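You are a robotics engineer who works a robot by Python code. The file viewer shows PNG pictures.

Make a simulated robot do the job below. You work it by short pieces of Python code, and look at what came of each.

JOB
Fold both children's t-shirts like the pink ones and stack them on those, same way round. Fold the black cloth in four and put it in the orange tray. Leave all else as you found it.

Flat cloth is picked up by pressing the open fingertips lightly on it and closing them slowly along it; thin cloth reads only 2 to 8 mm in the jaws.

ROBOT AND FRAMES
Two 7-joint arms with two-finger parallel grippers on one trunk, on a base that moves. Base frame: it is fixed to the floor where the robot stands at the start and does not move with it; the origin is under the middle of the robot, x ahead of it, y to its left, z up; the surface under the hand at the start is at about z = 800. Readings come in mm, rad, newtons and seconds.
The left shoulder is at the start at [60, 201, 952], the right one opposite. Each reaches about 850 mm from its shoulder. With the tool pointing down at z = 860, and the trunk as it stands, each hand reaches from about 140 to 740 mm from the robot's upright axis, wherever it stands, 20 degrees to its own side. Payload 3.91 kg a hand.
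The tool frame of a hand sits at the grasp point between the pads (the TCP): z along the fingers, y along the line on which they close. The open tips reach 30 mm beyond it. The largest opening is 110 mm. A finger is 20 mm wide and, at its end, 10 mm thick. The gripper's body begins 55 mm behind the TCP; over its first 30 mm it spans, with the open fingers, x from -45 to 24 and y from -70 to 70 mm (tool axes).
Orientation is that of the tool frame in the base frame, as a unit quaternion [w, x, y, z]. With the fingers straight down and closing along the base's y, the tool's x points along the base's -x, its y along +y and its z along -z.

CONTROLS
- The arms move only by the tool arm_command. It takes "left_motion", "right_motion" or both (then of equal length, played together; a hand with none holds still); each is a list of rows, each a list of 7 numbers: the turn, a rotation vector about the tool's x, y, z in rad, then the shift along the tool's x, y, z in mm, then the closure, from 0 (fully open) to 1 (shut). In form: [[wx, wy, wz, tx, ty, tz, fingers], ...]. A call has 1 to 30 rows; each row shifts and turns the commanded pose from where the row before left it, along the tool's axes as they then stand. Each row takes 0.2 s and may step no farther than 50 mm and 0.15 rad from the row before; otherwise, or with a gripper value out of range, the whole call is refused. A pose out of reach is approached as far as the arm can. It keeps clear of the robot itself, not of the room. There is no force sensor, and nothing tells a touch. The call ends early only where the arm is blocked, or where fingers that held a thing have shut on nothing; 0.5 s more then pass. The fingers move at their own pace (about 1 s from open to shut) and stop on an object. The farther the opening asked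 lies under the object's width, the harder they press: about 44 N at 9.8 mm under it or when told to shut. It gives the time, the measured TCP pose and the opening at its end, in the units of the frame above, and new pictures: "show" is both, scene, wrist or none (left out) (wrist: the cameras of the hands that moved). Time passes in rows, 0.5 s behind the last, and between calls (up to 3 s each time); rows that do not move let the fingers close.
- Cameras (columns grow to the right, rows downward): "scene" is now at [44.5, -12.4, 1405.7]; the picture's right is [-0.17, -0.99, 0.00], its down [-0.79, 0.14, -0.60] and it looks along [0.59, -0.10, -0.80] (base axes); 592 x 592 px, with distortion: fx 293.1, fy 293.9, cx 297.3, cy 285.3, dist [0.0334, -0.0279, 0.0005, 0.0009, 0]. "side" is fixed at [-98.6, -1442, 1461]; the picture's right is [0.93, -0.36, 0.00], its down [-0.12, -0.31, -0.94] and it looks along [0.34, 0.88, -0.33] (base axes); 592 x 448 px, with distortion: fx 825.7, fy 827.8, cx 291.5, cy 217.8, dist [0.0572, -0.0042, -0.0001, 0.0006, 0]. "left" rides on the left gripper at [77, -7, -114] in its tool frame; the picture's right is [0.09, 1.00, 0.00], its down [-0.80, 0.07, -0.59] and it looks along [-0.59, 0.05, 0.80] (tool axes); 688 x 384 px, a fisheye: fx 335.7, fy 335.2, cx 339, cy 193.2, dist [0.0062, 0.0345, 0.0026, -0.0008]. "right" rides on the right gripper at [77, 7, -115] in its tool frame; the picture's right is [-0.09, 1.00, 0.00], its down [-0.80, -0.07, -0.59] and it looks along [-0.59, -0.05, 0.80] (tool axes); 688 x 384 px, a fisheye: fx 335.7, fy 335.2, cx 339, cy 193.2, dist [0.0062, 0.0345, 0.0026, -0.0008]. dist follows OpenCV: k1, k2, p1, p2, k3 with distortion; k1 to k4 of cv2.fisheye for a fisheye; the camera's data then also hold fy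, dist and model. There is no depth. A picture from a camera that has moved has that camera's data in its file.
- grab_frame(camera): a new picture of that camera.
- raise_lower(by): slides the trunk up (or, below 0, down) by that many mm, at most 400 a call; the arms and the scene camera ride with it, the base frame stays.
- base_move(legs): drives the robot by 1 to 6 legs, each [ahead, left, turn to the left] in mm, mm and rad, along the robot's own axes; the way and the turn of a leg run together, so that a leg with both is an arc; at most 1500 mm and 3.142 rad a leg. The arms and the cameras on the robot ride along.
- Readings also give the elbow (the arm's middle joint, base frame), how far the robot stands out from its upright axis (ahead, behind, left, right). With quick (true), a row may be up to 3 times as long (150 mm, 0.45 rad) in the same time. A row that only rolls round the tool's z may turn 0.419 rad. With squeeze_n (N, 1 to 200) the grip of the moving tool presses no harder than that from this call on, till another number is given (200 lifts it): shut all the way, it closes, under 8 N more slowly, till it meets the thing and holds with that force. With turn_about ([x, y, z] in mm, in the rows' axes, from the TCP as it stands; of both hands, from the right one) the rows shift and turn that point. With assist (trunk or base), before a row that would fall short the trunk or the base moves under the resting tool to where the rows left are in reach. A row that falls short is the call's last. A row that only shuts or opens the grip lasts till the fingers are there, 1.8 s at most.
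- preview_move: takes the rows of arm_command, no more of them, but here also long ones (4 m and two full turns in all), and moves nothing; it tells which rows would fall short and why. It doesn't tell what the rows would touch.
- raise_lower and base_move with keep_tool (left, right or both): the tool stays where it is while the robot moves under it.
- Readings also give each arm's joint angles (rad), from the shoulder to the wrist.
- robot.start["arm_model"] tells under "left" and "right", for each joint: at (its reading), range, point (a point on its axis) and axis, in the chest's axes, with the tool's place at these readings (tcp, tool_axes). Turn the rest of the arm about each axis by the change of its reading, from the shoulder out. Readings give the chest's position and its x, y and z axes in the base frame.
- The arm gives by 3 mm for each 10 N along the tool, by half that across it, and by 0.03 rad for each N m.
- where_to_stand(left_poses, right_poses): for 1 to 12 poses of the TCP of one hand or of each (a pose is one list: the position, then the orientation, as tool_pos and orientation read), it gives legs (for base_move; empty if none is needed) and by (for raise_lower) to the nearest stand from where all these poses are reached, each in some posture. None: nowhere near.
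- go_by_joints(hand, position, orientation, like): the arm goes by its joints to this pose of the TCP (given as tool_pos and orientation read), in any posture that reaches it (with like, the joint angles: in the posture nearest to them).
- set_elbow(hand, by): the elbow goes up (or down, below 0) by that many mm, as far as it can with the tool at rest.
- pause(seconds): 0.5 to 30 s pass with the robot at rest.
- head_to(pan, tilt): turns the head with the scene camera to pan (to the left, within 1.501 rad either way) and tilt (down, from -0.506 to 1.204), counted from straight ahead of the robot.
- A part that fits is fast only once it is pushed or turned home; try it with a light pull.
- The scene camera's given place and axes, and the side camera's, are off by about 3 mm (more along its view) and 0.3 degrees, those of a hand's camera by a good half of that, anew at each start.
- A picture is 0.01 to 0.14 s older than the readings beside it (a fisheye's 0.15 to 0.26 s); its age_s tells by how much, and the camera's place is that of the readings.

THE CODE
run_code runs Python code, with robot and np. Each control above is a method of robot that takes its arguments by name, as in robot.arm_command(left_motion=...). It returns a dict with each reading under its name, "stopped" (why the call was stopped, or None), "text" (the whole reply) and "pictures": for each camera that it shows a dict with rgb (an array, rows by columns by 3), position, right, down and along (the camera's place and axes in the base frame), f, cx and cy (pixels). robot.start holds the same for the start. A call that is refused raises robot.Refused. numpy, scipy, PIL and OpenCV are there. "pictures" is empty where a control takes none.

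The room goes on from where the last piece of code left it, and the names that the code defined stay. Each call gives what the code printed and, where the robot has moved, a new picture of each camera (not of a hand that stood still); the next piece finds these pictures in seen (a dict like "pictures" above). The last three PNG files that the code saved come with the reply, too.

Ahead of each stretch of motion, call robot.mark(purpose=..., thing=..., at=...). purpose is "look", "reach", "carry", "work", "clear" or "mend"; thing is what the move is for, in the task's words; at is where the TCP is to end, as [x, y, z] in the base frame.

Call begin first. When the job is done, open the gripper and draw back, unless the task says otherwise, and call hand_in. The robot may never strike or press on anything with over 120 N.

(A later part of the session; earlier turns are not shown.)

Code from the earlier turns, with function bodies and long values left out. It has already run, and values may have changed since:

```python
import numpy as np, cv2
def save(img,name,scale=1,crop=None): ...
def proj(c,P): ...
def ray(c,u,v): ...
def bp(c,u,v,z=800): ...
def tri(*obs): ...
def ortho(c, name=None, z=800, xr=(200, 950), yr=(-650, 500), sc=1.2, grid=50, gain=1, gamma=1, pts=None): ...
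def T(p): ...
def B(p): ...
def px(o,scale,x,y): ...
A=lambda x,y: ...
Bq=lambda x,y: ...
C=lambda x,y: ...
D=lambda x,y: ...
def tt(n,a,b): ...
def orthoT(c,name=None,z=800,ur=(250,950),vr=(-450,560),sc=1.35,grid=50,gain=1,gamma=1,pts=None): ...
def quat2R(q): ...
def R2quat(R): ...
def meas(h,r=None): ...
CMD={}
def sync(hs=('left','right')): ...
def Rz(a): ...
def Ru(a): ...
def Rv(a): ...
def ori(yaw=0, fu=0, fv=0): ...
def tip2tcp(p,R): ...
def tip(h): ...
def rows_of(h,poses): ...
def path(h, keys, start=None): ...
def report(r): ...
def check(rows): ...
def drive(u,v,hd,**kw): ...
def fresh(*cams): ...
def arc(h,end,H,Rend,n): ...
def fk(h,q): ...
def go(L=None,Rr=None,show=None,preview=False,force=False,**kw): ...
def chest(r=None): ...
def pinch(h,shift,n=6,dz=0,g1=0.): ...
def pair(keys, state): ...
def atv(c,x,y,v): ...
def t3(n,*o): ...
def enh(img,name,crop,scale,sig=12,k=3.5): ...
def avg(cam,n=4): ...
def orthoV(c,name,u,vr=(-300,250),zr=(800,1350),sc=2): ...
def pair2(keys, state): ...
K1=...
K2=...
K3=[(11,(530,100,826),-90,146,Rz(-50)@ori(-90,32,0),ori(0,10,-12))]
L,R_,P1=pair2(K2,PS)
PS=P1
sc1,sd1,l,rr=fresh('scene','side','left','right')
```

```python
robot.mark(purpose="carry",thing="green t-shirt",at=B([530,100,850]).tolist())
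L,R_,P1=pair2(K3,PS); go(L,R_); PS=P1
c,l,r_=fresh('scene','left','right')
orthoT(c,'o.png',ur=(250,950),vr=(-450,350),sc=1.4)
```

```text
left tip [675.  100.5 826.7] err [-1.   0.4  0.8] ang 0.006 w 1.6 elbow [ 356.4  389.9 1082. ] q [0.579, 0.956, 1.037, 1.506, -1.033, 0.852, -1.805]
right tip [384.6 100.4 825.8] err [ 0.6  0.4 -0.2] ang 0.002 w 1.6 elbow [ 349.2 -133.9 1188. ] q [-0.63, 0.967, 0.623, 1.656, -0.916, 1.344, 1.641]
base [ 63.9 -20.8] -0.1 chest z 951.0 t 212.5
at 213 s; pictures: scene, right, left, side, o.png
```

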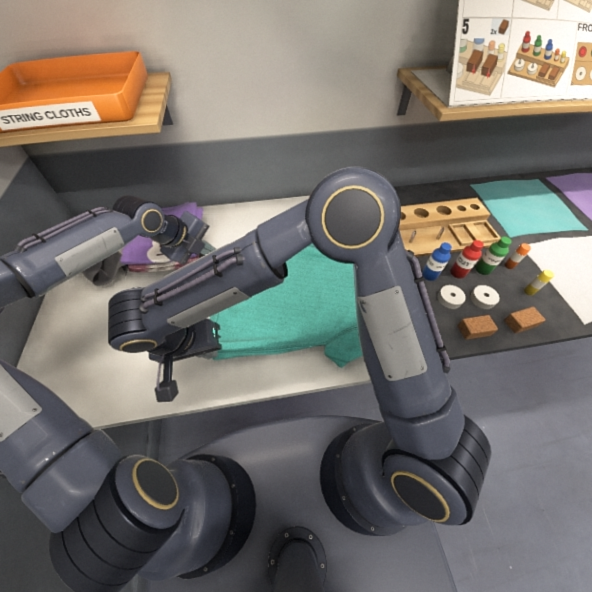

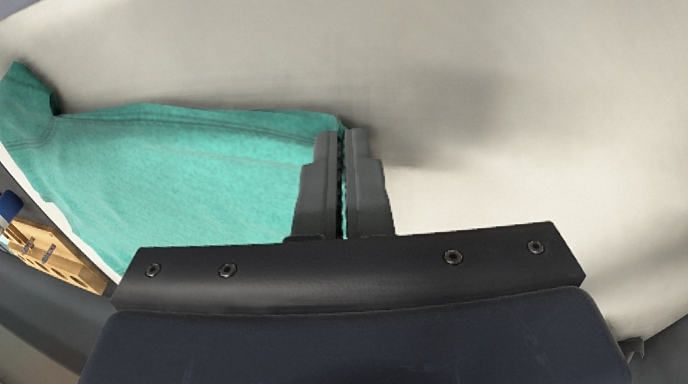

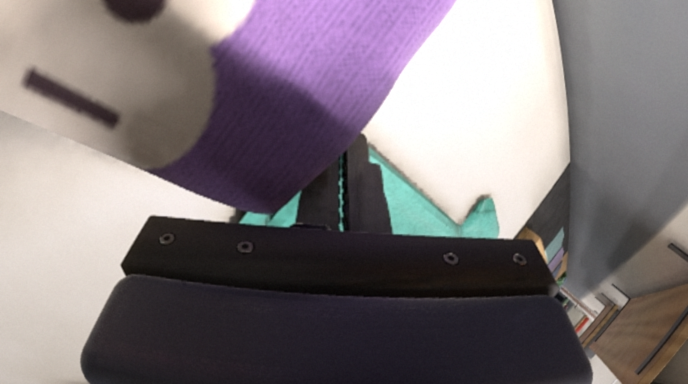

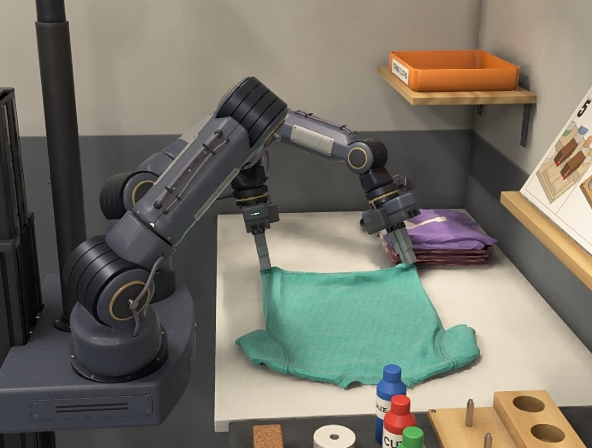

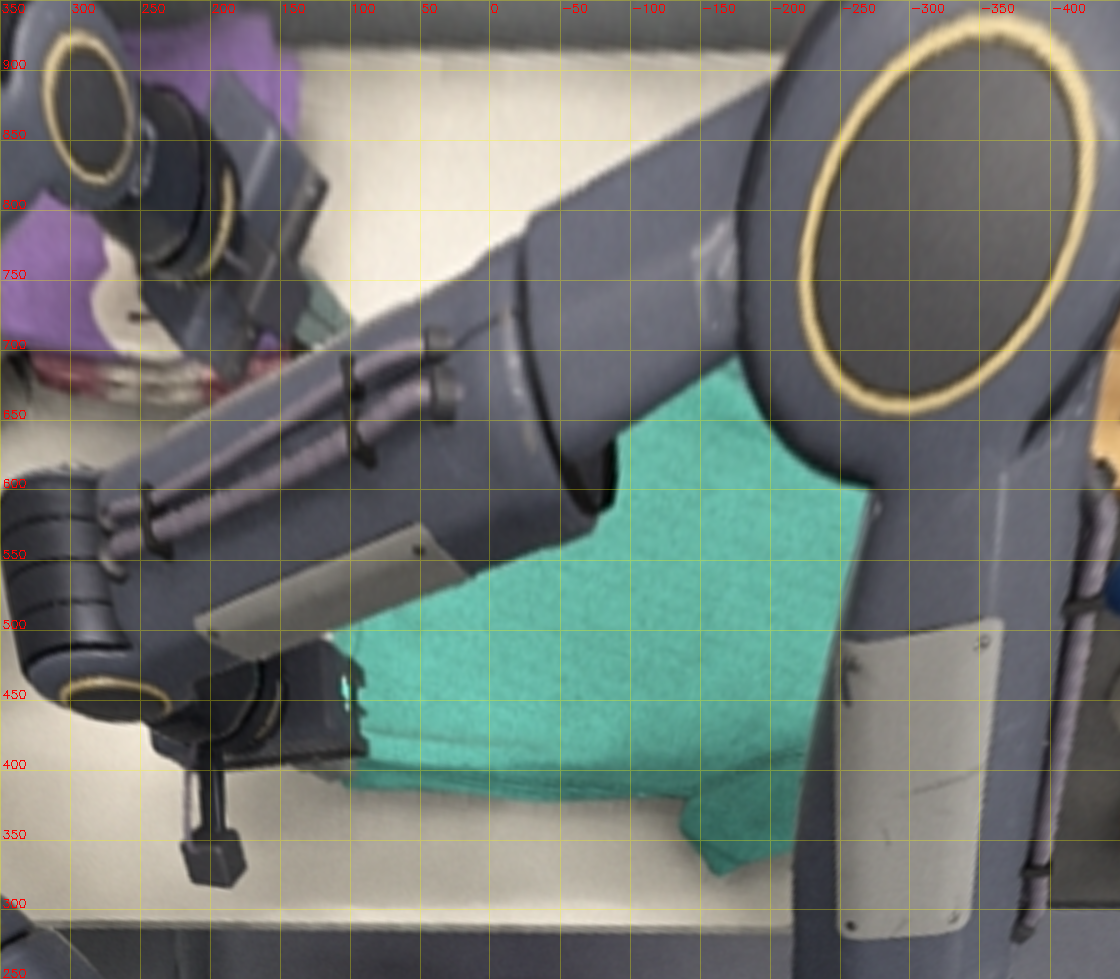

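```python
print(T(np.array(l['position'])), T(np.array(r_['position'])))
s,=fresh('side'); save(s['rgb'],'s.png',3,(220,170,520,420))
print(CMD['left'][1].round(2), CMD['right'][1].round(2))
```

```text
[680.7 211.9 946.4] [283.  134.2 950.4]
[[ 0.77  0.55  0.34]
 [ 0.64 -0.65 -0.41]
 [-0.    0.53 -0.85]] [[-0.98 -0.    0.17]
 [-0.04  0.98 -0.2 ]
 [-0.17 -0.21 -0.96]]
at 213 s; pictures: s.png
```

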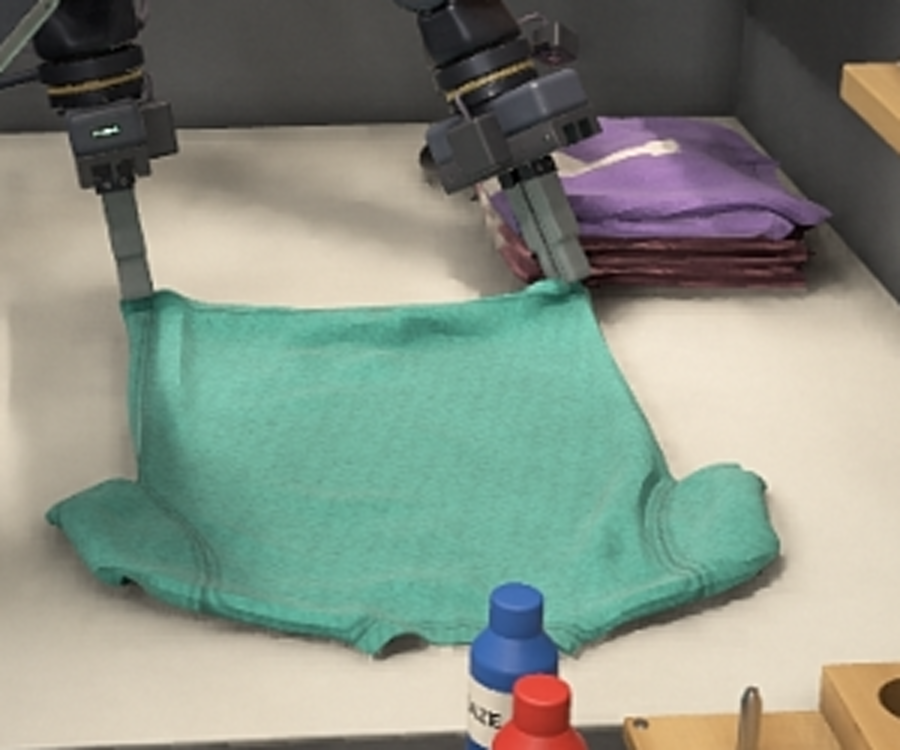

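```python
robot.mark(purpose="clear",thing="green t-shirt",at=B([390,110,920]).tolist())
zl=CMD['left'][1][:,2];zr=CMD['right'][1][:,2]
L=path('left',[(3,tip('left')+[0,0,-8],None,24),(4,tip('left')-zl*50+[-6,0,10],None,24),(13,(395,110,915),ori(-90,0,0),34)])
R_=path('right',[(3,tip('right')+[0,0,-8],None,24),(4,tip('right')-zr*50+[0,10,0],None,24),(13,(335,-190,915),ori(90,0,0),34)])
go(L,R_,preview=True)
```

```text
left 20 rows; max (28.7, 0.079)
right 20 rows; max (44.7, 0.121)
every row is in reach
at 213 s; pictures: scene, side
```

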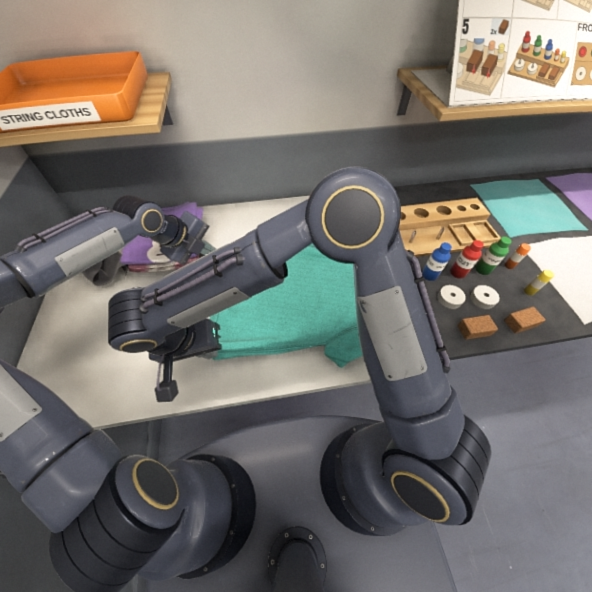

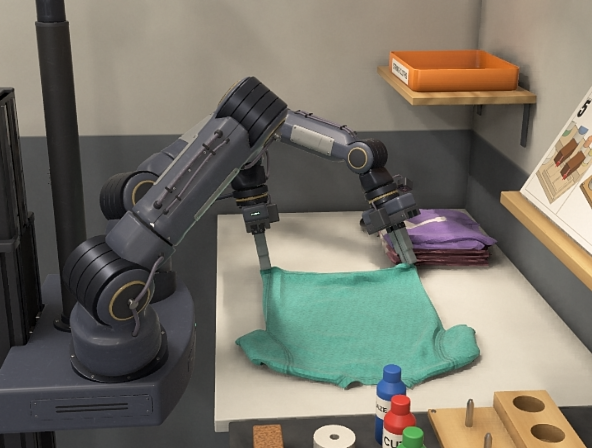

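```python
go(L,R_)
c,l,r_=fresh('scene','left','right')
orthoT(c,'o.png',ur=(250,900),vr=(-400,250),sc=1.6)
```

```text
left tip [394.7 109.2 915.8] err [-0.3 -0.7  0.8] ang 0.002 w 33.2 elbow [ 193.2  327.9 1248. ] q [0.49, 0.23, 1.08, 2.035, -0.517, 1.253, -0.745]
right tip [ 335.1 -189.1  914.2] err [ 0.   1.  -0.8] ang 0.002 w 32.8 elbow [ 197.5 -468.5 1170. ] q [1.133, 0.539, 1.946, 2.222, -0.705, 1.504, -0.449]
base [ 63.9 -20.7] -0.1 chest z 951.5 t 217.6
at 218 s; pictures: scene, right, left, side, o.png
```

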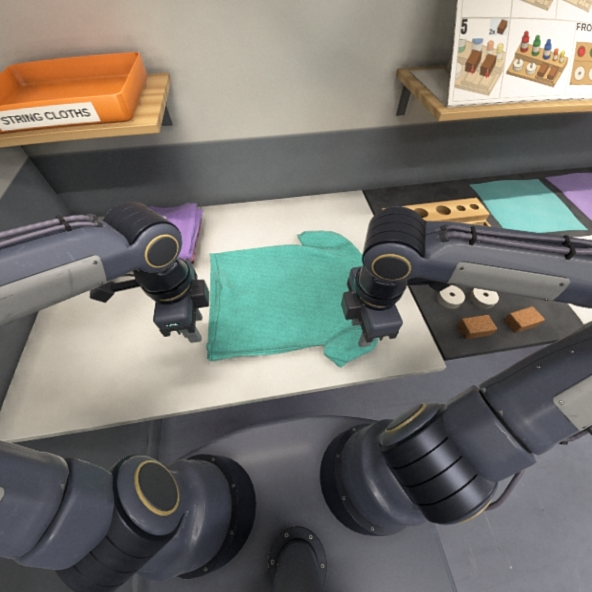

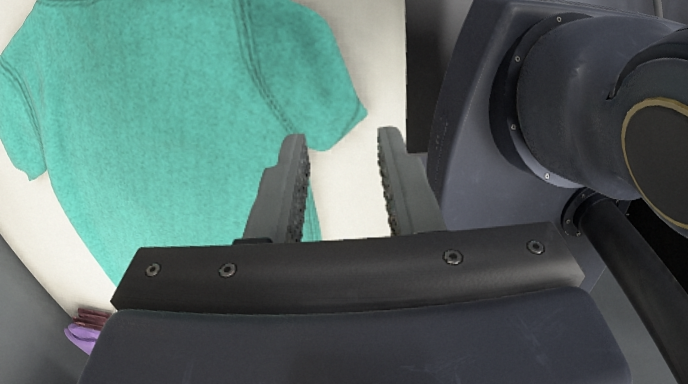

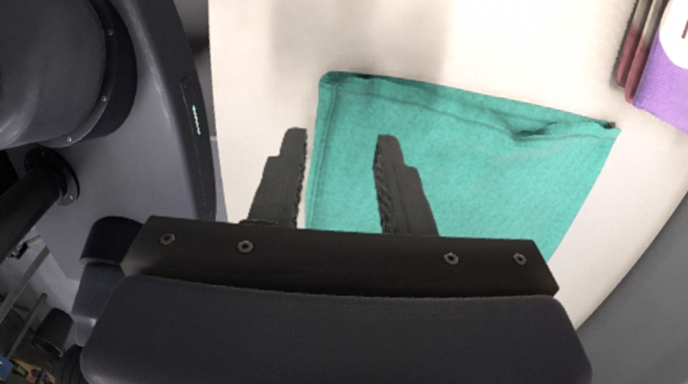

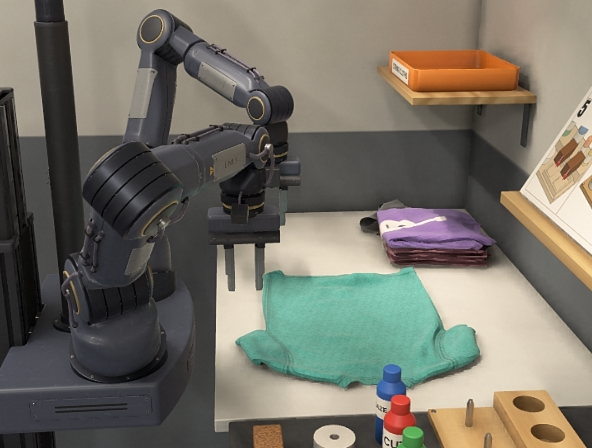

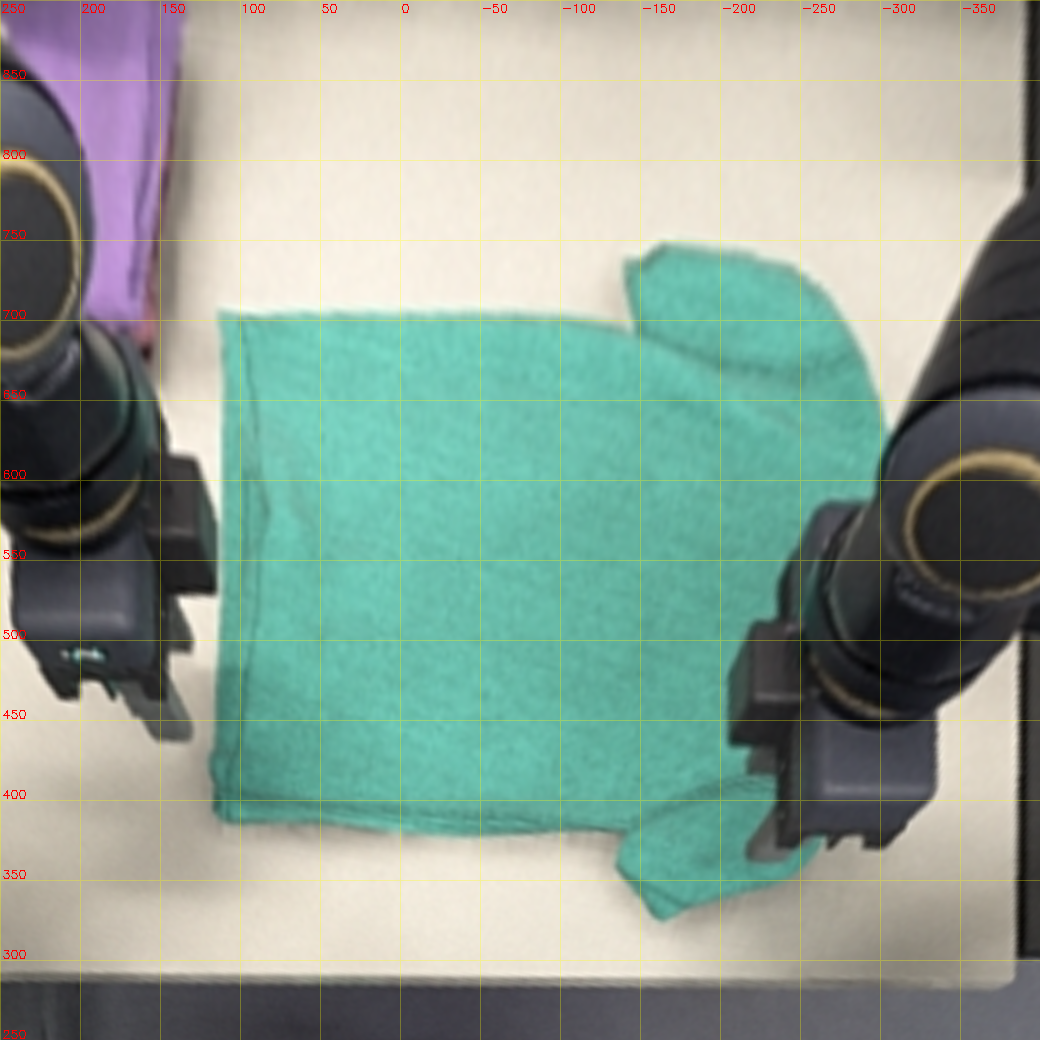

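```python
orthoT(r_,'or.png',z=806,ur=(280,800),vr=(-360,-20),sc=2,grid=20)
orthoT(l,'ol.png',z=806,ur=(330,760),vr=(-60,180),sc=2.4,grid=20)
s=avg('side'); save(s['rgb'],'s.png',4,(225,250,495,400))
```

```text
at 218 s; pictures: or.png, ol.png, s.png
```

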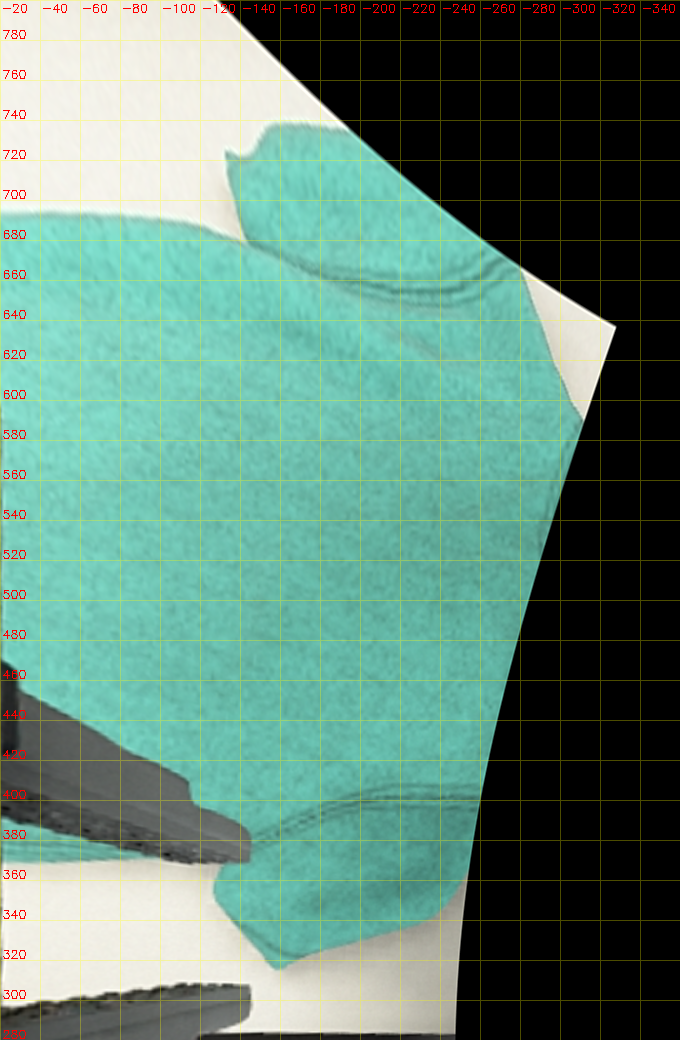

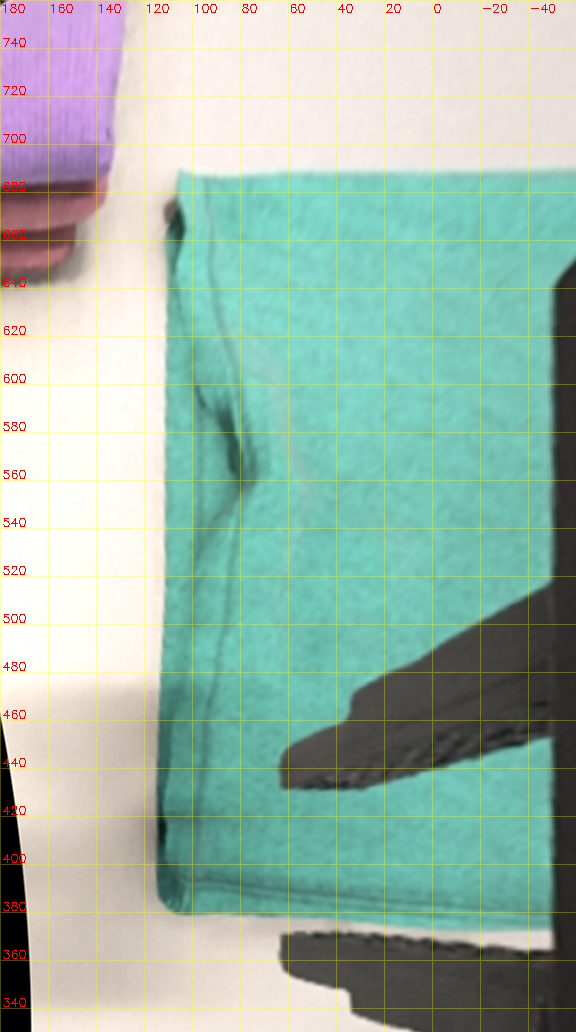

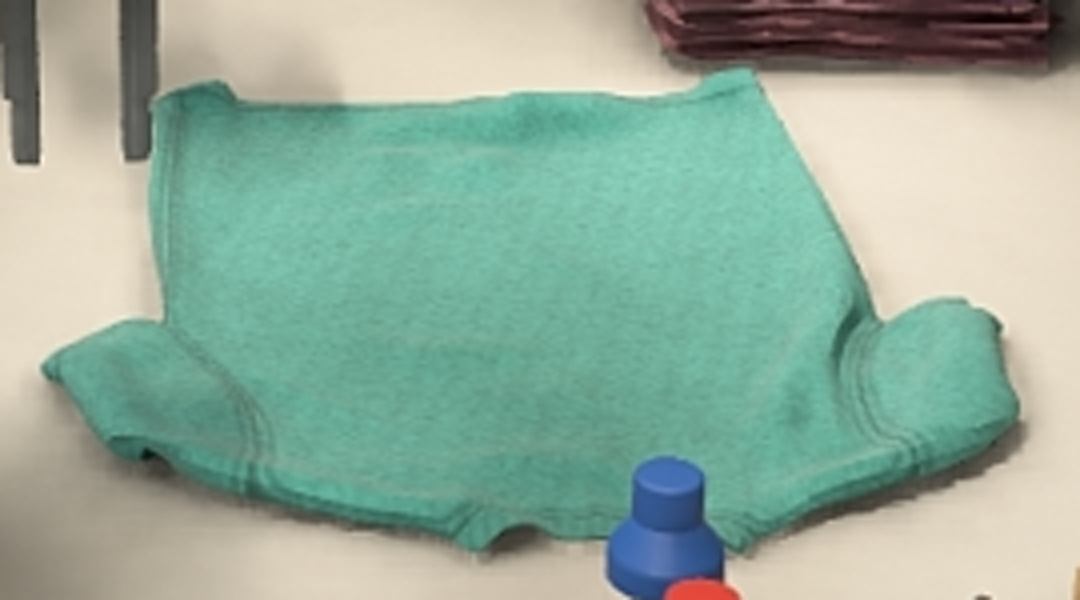

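```python
S=lambda x,y:(s,225+x/4,250+y/4)
t3('near sleeve tip',(r_,367,110),S(42,368),(c,339,366))
t3('near cuff low',(r_,331,148),S(135,320),(c,324,351))
t3('far cuff',(r_,30,180),S(962,298),(c,297,236))
t3('hem near',(l,320,78),S(152,102),(c,208,360))
t3('hem far',(l,620,129),S(752,70),(c,210,254))
for n,(x,y) in dict(neckN=(475,550),neckF=(742,553),shN=(250,492),shF=(912,472),bendN=(112,448),bendF=(1018,412)).items():
    print(n,[T(bp(*S(x,y),z)) for z in (803,812)])
save(r_['rgb'],'r.png',3,(200,0,440,250))
```

```text
near sleeve tip [ 319.6 -160.8  804.2] [4.6, 2.1, 5.2]
near cuff low [ 355.4 -134.3  811.9] [8.6, 5.2, 4.3]
far cuff [ 720.9 -136.6  807. ] [3.1, 1.2, 2.6]
hem near [381.2 109.6 807.6] [1.9, 2.7, 3.9]
hem far [684.  107.3 812.5] [3.4, 0.3, 3.5]
neckN [array([ 479.9, -322.6,  803. ]), array([ 477.6, -337.5,  812. ])]
neckF [array([ 580.3, -332.8,  803. ]), array([ 576.5, -347.6,  812. ])]
shN [array([ 398.3, -272.6,  803. ]), array([ 397.1, -288.2,  812. ])]
shF [array([ 660.6, -278.2,  803. ]), array([ 655.8, -293.7,  812. ])]
bendN [array([ 345.9, -233.3,  803. ]), array([ 345.4, -249.5,  812. ])]
bendF [array([ 716.9, -233.7,  803. ]), array([ 711.3, -249.8,  812. ])]
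at 218 s; pictures: r.png
```

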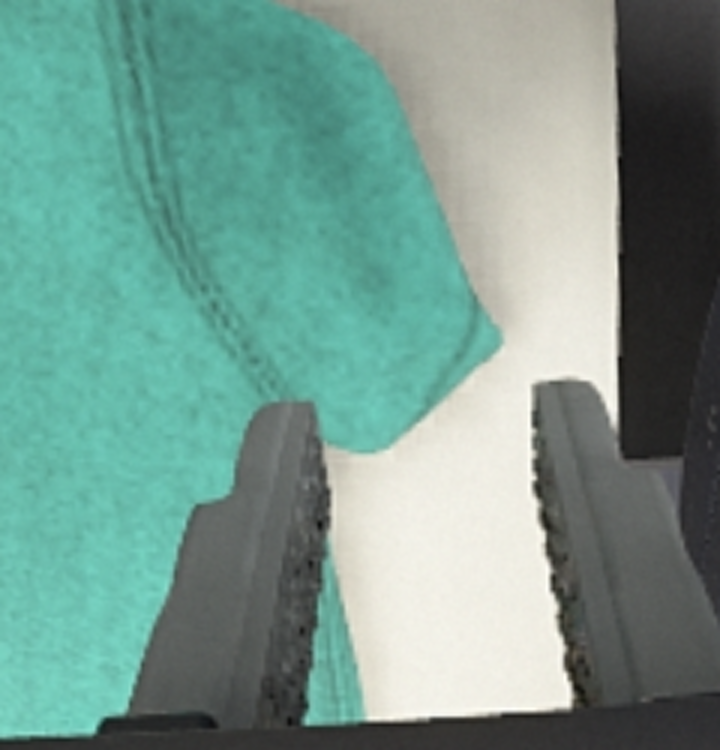

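```python
robot.mark(purpose="reach",thing="green t-shirt",at=B([393,90,830]).tolist())
L=path('left',[(5,(392,90,828),ori(-90,3,0),34),(3,(392,90,799.5),None,34)])
R_=path('right',[(5,(336,-188,828),ori(90,3,0),34),(3,(336,-188,799.5),None,34)])
go(L,R_)
l,r_,s=fresh('left','right','side')
save(np.vstack([l['rgb'][40:260,200:500],r_['rgb'][40:260,200:500]]),'w.png',2.4)
```

```text
left tip [390.8  89.  801.2] err [-1.1 -0.9  1.7] ang 0.003 w 33.6 elbow [ 282.5  328.9 1212. ] q [0.304, 0.508, 0.867, 2.246, -0.923, 0.955, -0.349]
right tip [ 335.8 -186.9  801.9] err [-0.4  1.1  2.3] ang 0.007 w 32.8 elbow [ 237.5 -459.  1164. ] q [0.927, 0.59, 1.473, 2.464, -1.058, 1.134, -0.271]
base [ 63.9 -20.8] -0.1 chest z 951.4 t 219.6
at 220 s; pictures: scene, right, left, side, w.png
```

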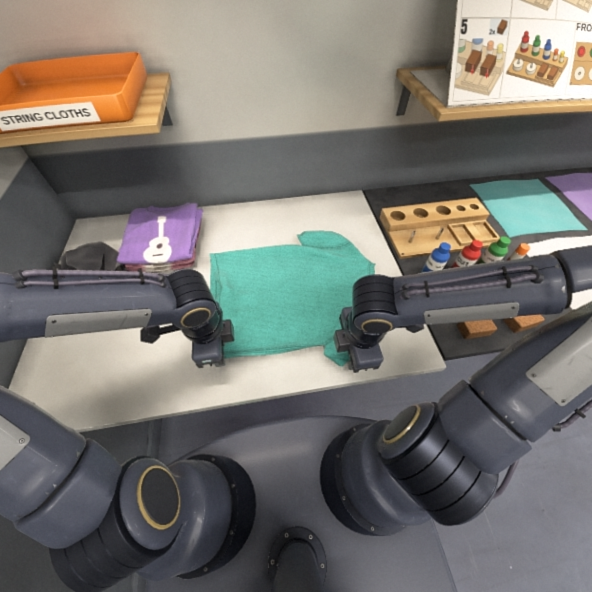

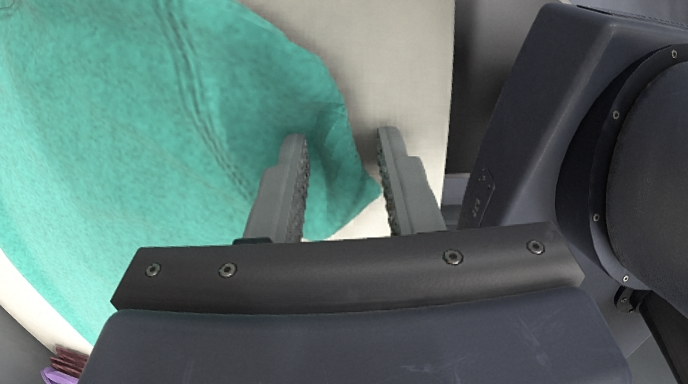

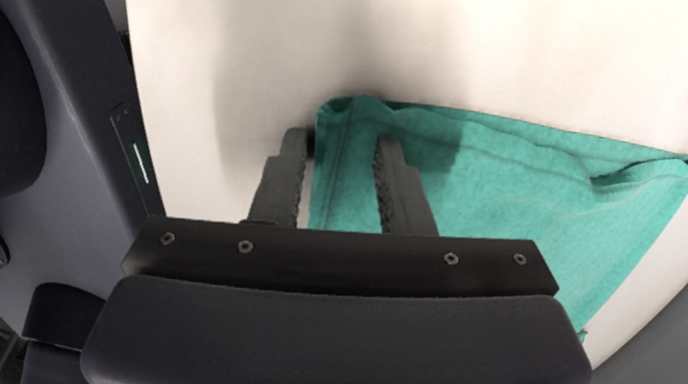

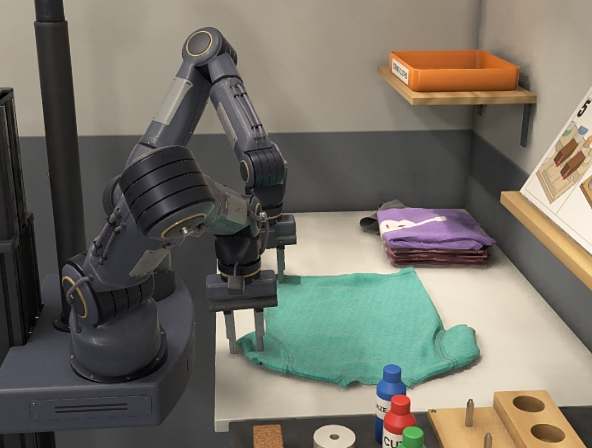

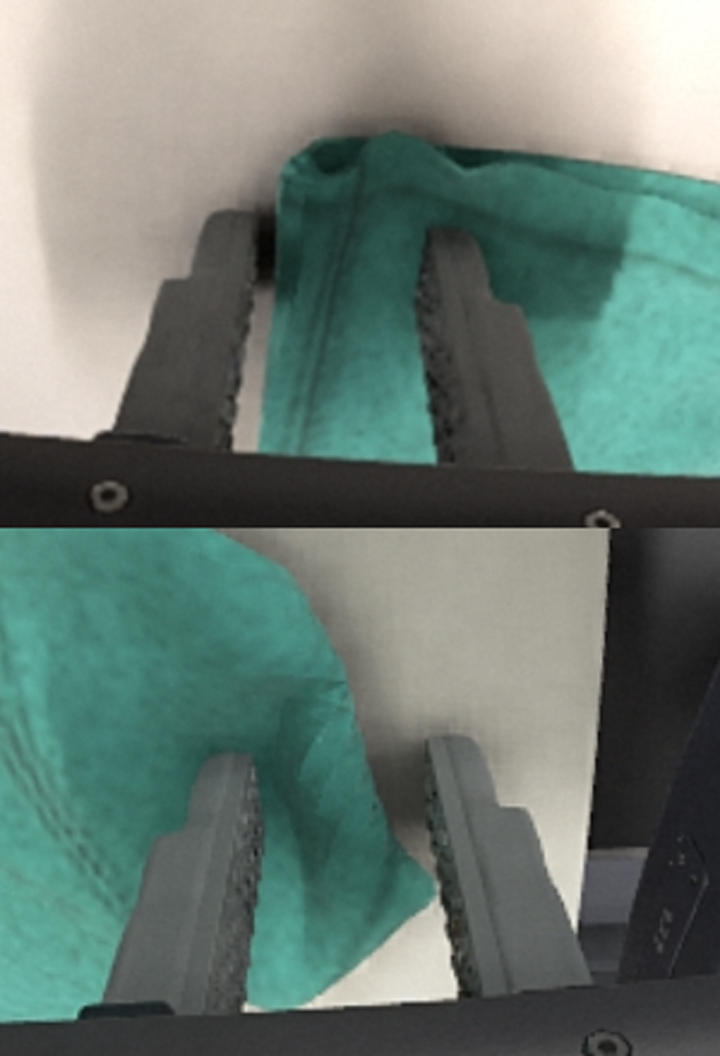

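```python
robot.mark(purpose="reach",thing="green t-shirt",at=B([407,90,830]).tolist())
go(pinch('left',[15,0,0]),pinch('right',[15,0,0]))
l,r_,s=fresh('left','right','side')
save(np.vstack([l['rgb'][40:260,200:500],r_['rgb'][40:260,200:500]]),'w.png',2.4)
```

```text
left tip [405.6  89.1 801.8] err [-1.5 -0.9  2.3] ang 0.004 w 2.8 elbow [ 288.5  329.6 1208. ] q [0.304, 0.531, 0.853, 2.203, -0.932, 0.969, -0.377]
right tip [ 350.2 -186.4  802.5] err [-0.9  1.5  3. ] ang 0.003 w 2.4 elbow [ 244.8 -458.9 1160. ] q [0.897, 0.609, 1.429, 2.416, -1.066, 1.15, -0.302]
base [ 63.9 -20.7] -0.1 chest z 951.1 t 221.3
at 221 s; pictures: scene, right, left, side, w.png
```

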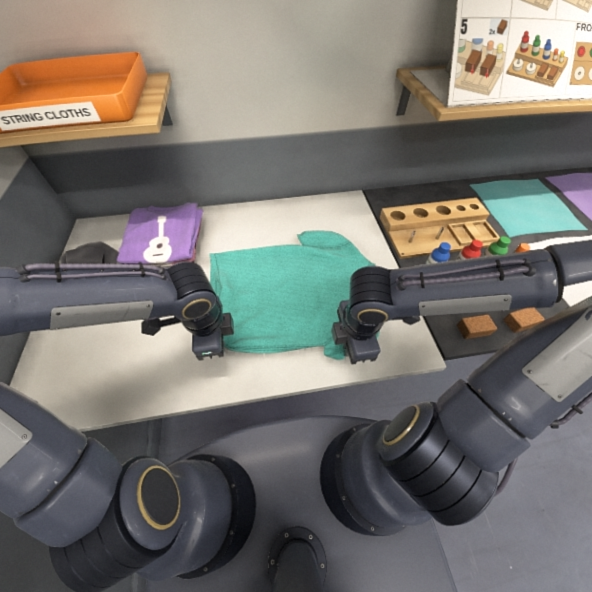

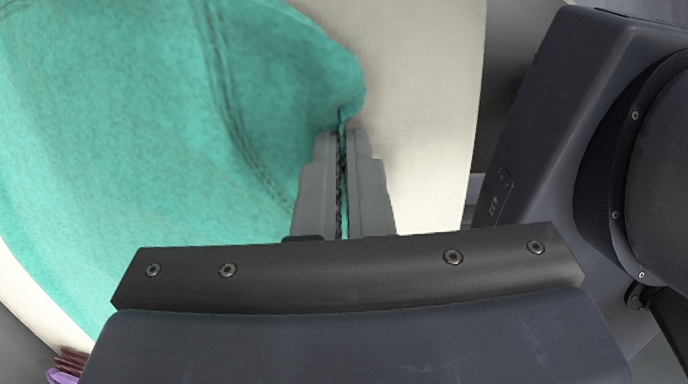

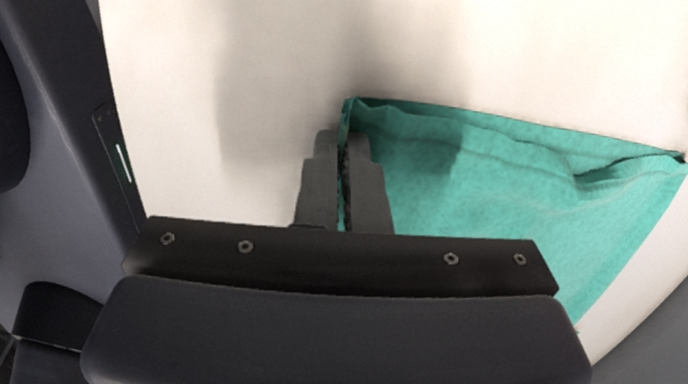

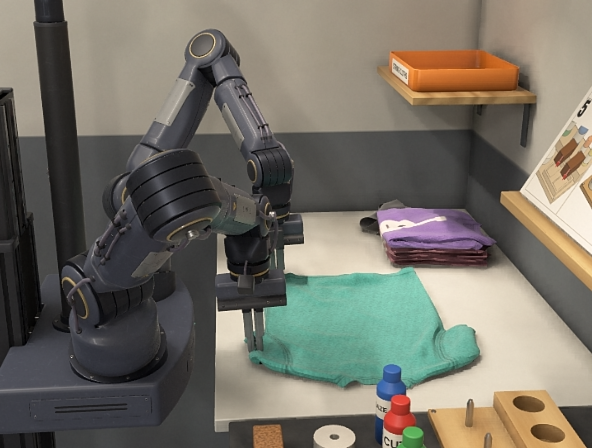

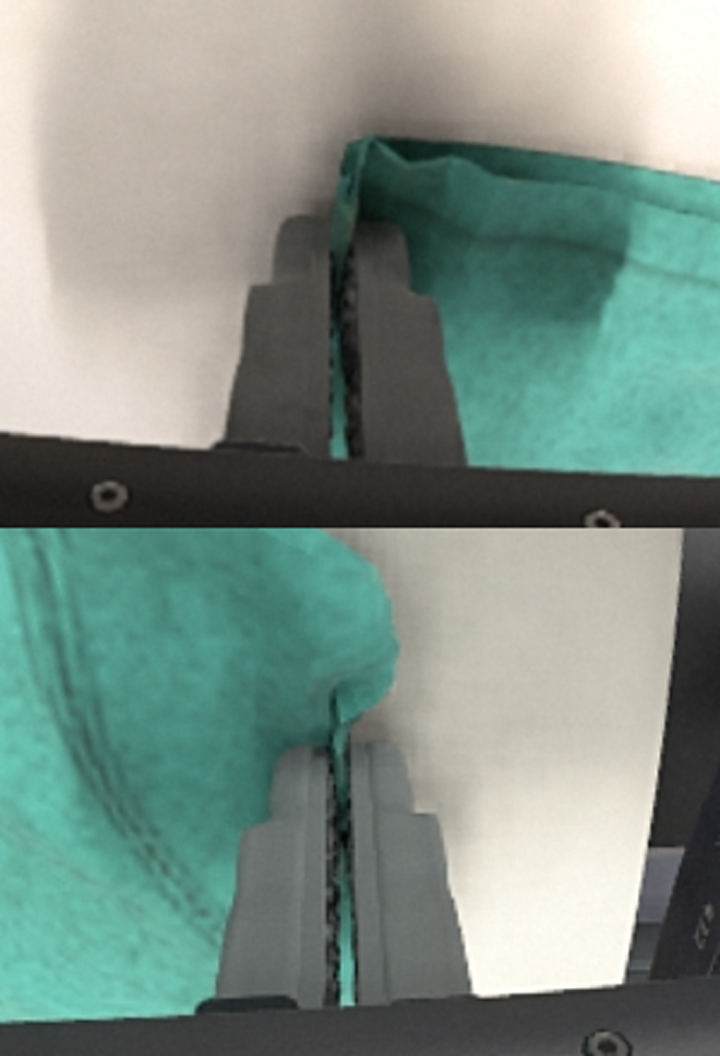

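```python
print(T(atv(l,352,99,110)) if True else '')
robot.mark(purpose="work",thing="green t-shirt",at=B([490,90,845]).tolist())
L=arc('left',(474,91,822),24,ori(-90,-36,0),14)
R_=arc('right',(524,-189,828),58,ori(90,-36,0),14)
go(L,R_)
c,l,r_,s=fresh('scene','left','right','side')
orthoT(c,'o.png',z=810,ur=(300,800),vr=(-380,200),sc=1.8)
save(s['rgb'],'s.png',4,(225,230,495,400))
```

```text
[363.2 220.1 795.1]
left tip [473.7  90.5 823. ] err [-0.2 -0.6  1. ] ang 0.005 w 2.4 elbow [ 401.5  306.2 1101. ] q [0.234, 0.997, 0.782, 1.401, -0.586, 1.744, -0.791]
right tip [ 523.6 -188.2  827.7] err [-0.4  0.8 -0.3] ang 0.003 w 2.4 elbow [ 405.  -358.2 1082. ] q [0.288, 1.044, 0.789, 1.185, -0.686, 1.89, -0.958]
base [ 63.9 -20.8] -0.1 chest z 950.4 t 224.6
at 225 s; pictures: scene, right, left, side, o.png, s.png
```

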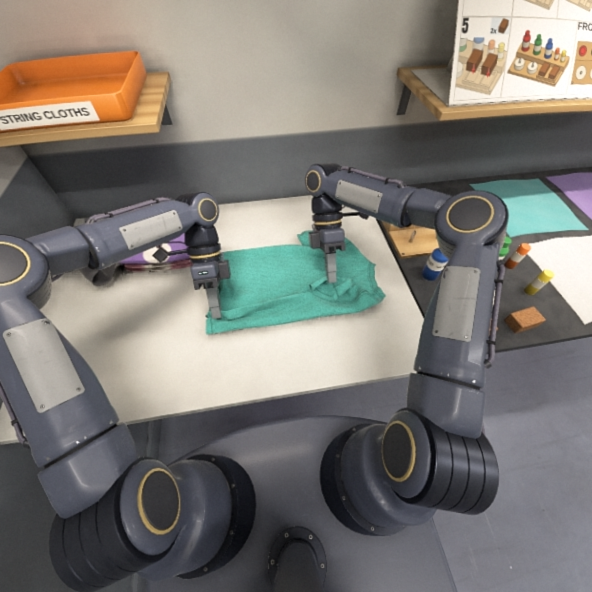

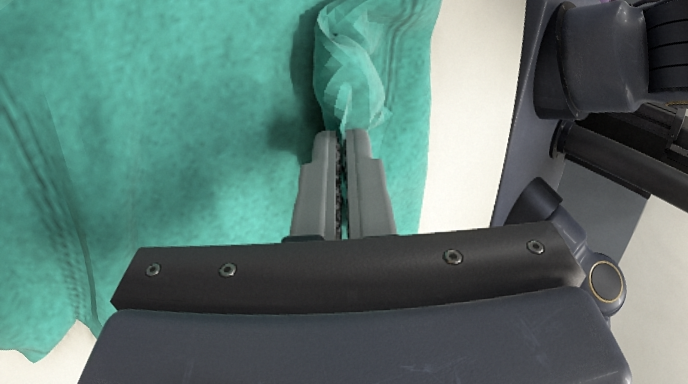

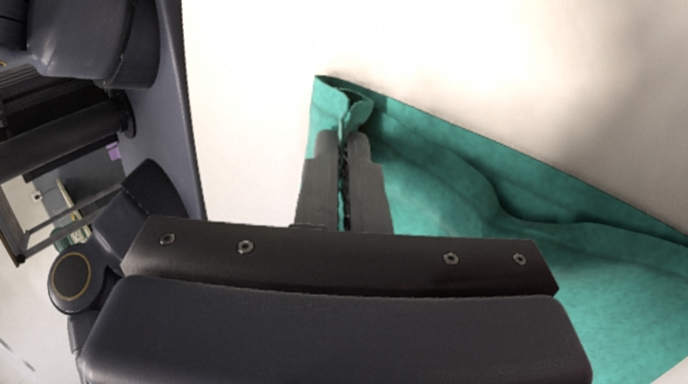

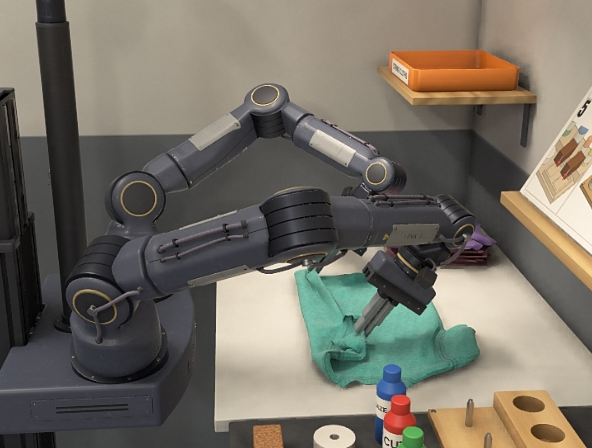

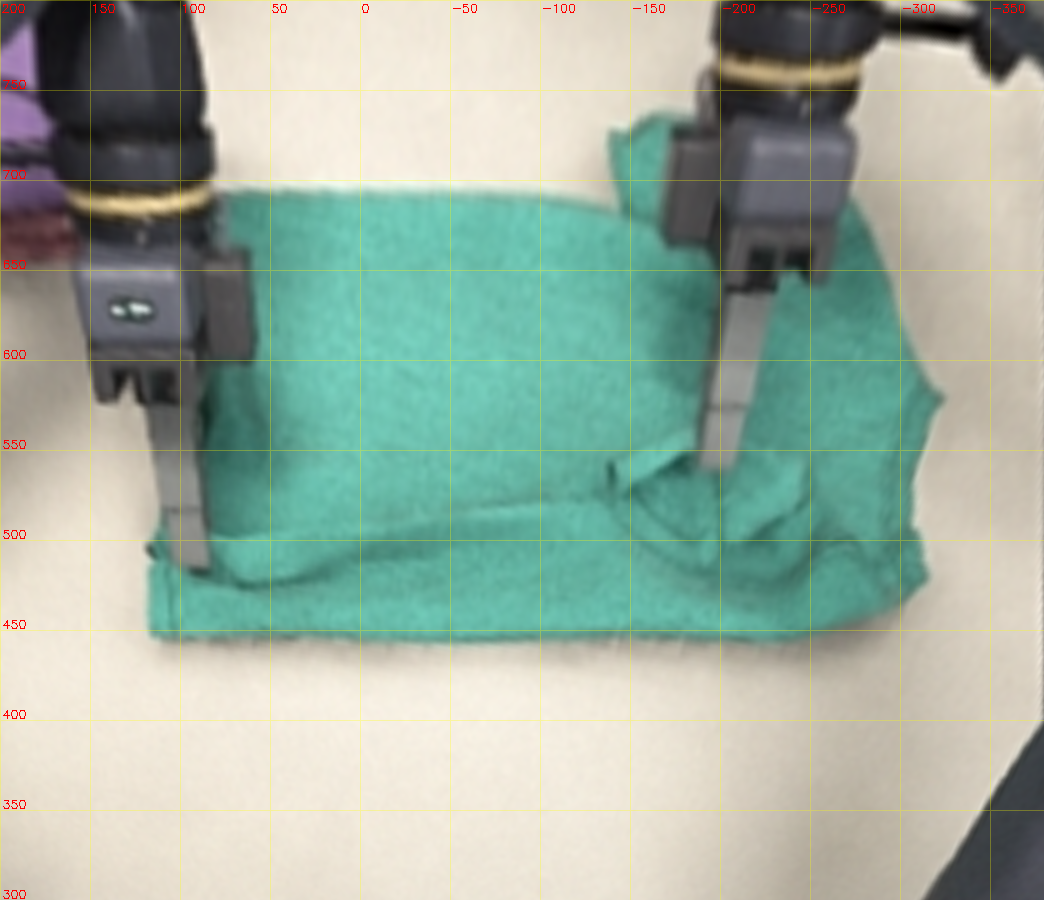

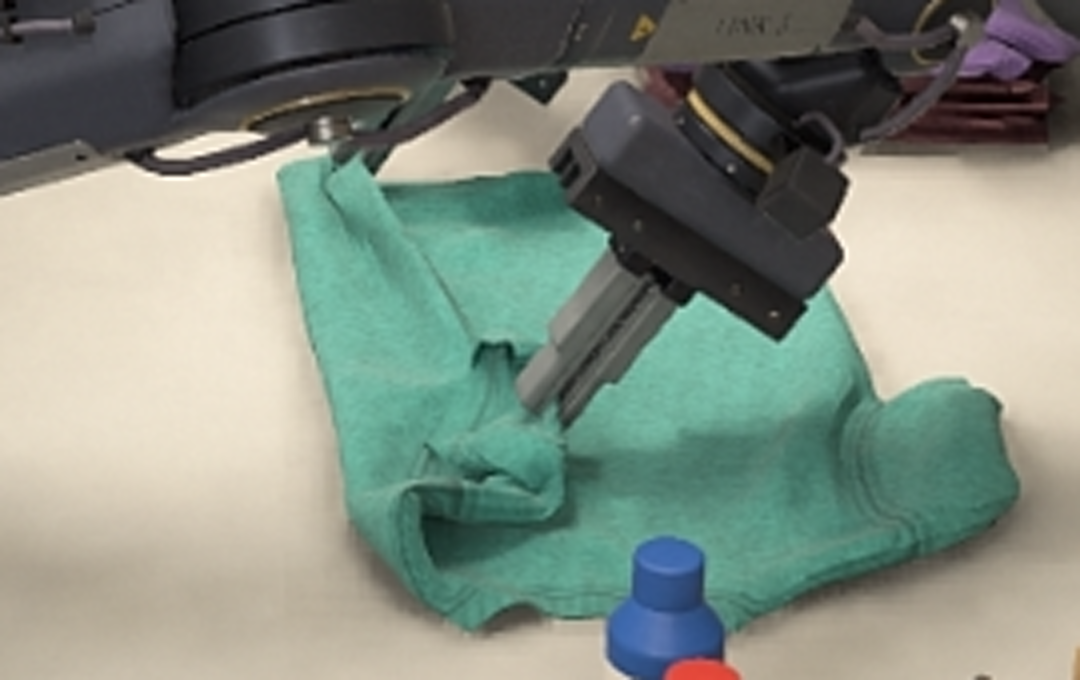

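```python
ra=avg('right'); la=avg('left')
enh(ra['rgb'],'r.png',(230,0,470,200),4)
enh(s['rgb'],'s.png',(295,300,400,395),9)
orthoT(la,'ol.png',z=810,ur=(400,720),vr=(0,160),sc=3,grid=20)
print([T(bp(ra,x,y,810)) for x,y in((440,2),(430,100),(420,225))])
```

```text
[array([ 426.5, -247.6,  810. ]), array([ 435.1, -182.4,  810. ]), array([437.7, -71.3, 810. ])]
at 225 s; pictures: r.png, s.png, ol.png
```

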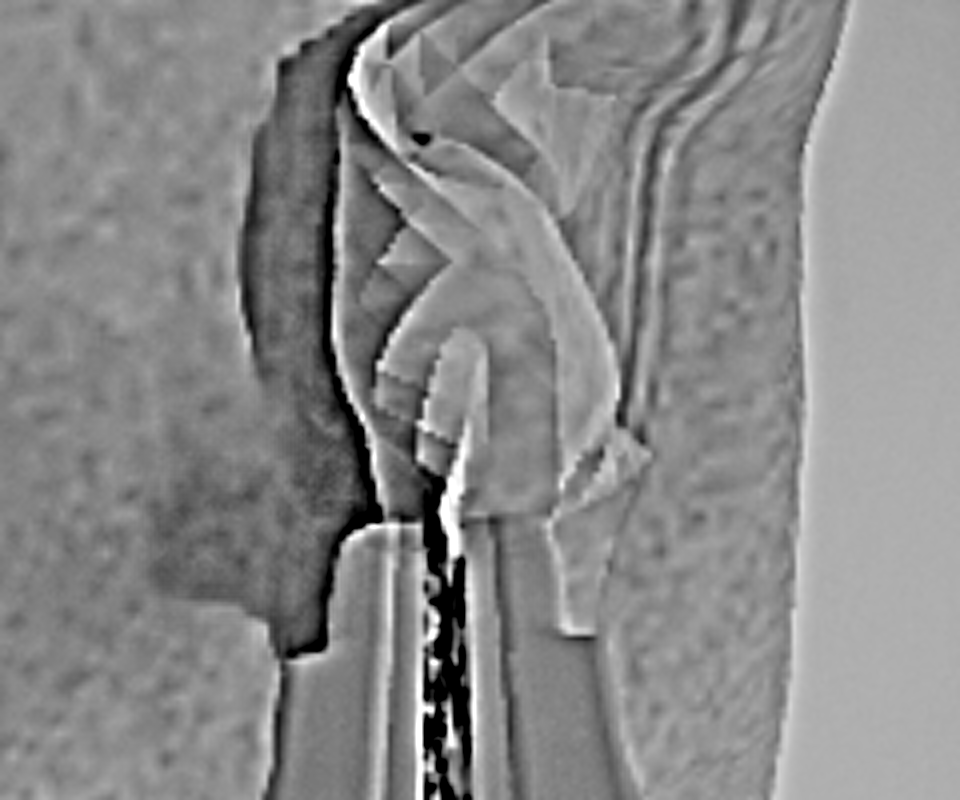

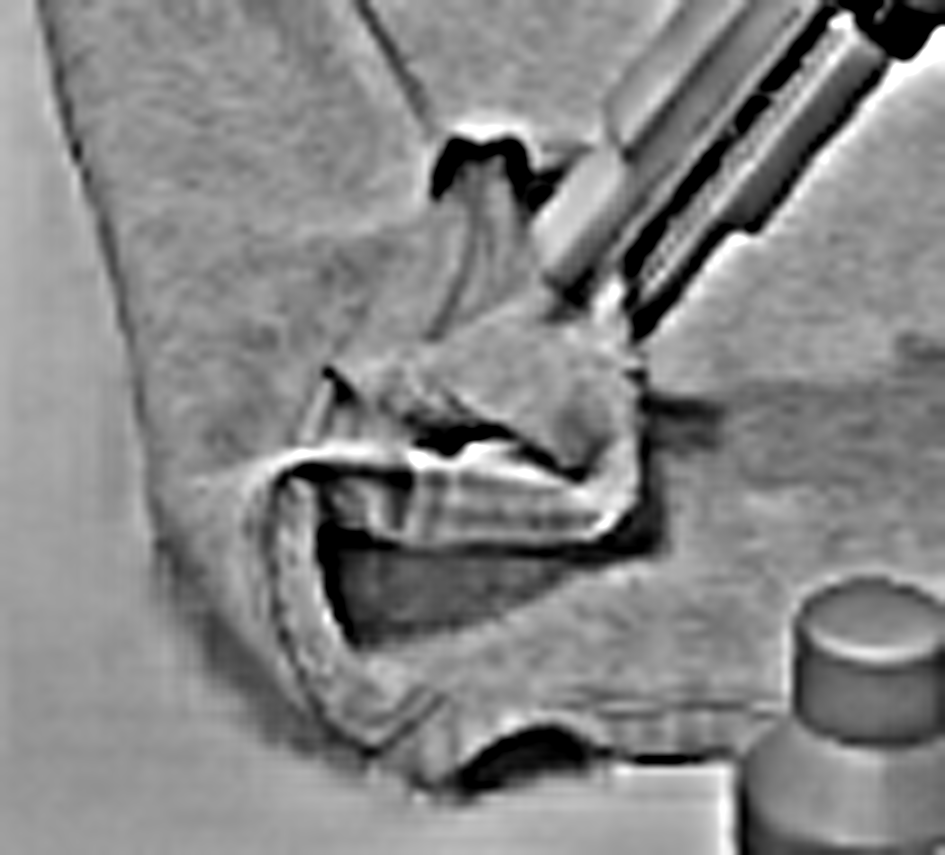

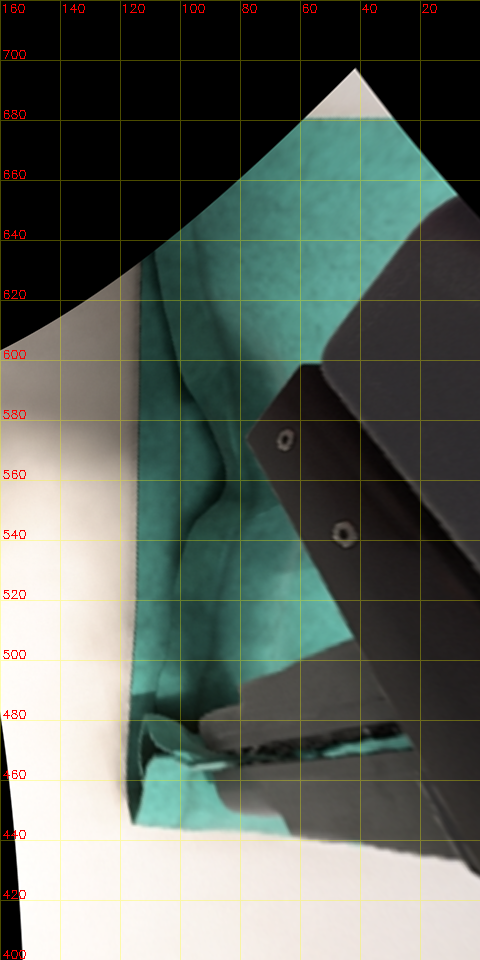

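```python
robot.mark(purpose="clear",thing="green t-shirt",at=B([670,90,900]).tolist())
zl=CMD['left'][1][:,2];zr=CMD['right'][1][:,2]
pl=np.array([476,91,820.]);pr=np.array([532,-190,824.])
L=path('left',[(2,pl,None,0),(3,pl+[3,0,0],None,20),(4,pl-zl*48+[12,0,0],None,20),(9,(665,88,878),ori(-90,-3,0),34)])
R_=path('right',[(2,pr,None,0),(3,pr+[3,0,0],None,20),(4,pr-zr*48+[12,0,0],None,20),(9,(705,-192,878),ori(90,-3,0),34)])
go(L,R_)
c,l,r_,s=fresh('scene','left','right','side')
orthoT(c,'o.png',z=810,ur=(380,800),vr=(-380,200),sc=1.8)
save(s['rgb'],'s.png',4,(265,230,505,400))
```

```text
left tip [665.3  87.5 878.6] err [ 0.3 -0.6  0.6] ang 0.001 w 32.8 elbow [ 412.2  255.1 1114. ] q [0.049, 1.014, 0.752, 0.93, -0.902, 1.618, -1.0]
right tip [ 705.3 -191.6  878.4] err [0.1 0.5 0.4] ang 0.006 w 33.6 elbow [ 413.7 -280.7 1115. ] q [-0.003, 1.03, 0.433, 0.689, -0.695, 1.614, -1.278]
base [ 63.9 -20.8] -0.1 chest z 950.7 t 233.8
at 234 s; pictures: scene, right, left, side, o.png, s.png
```

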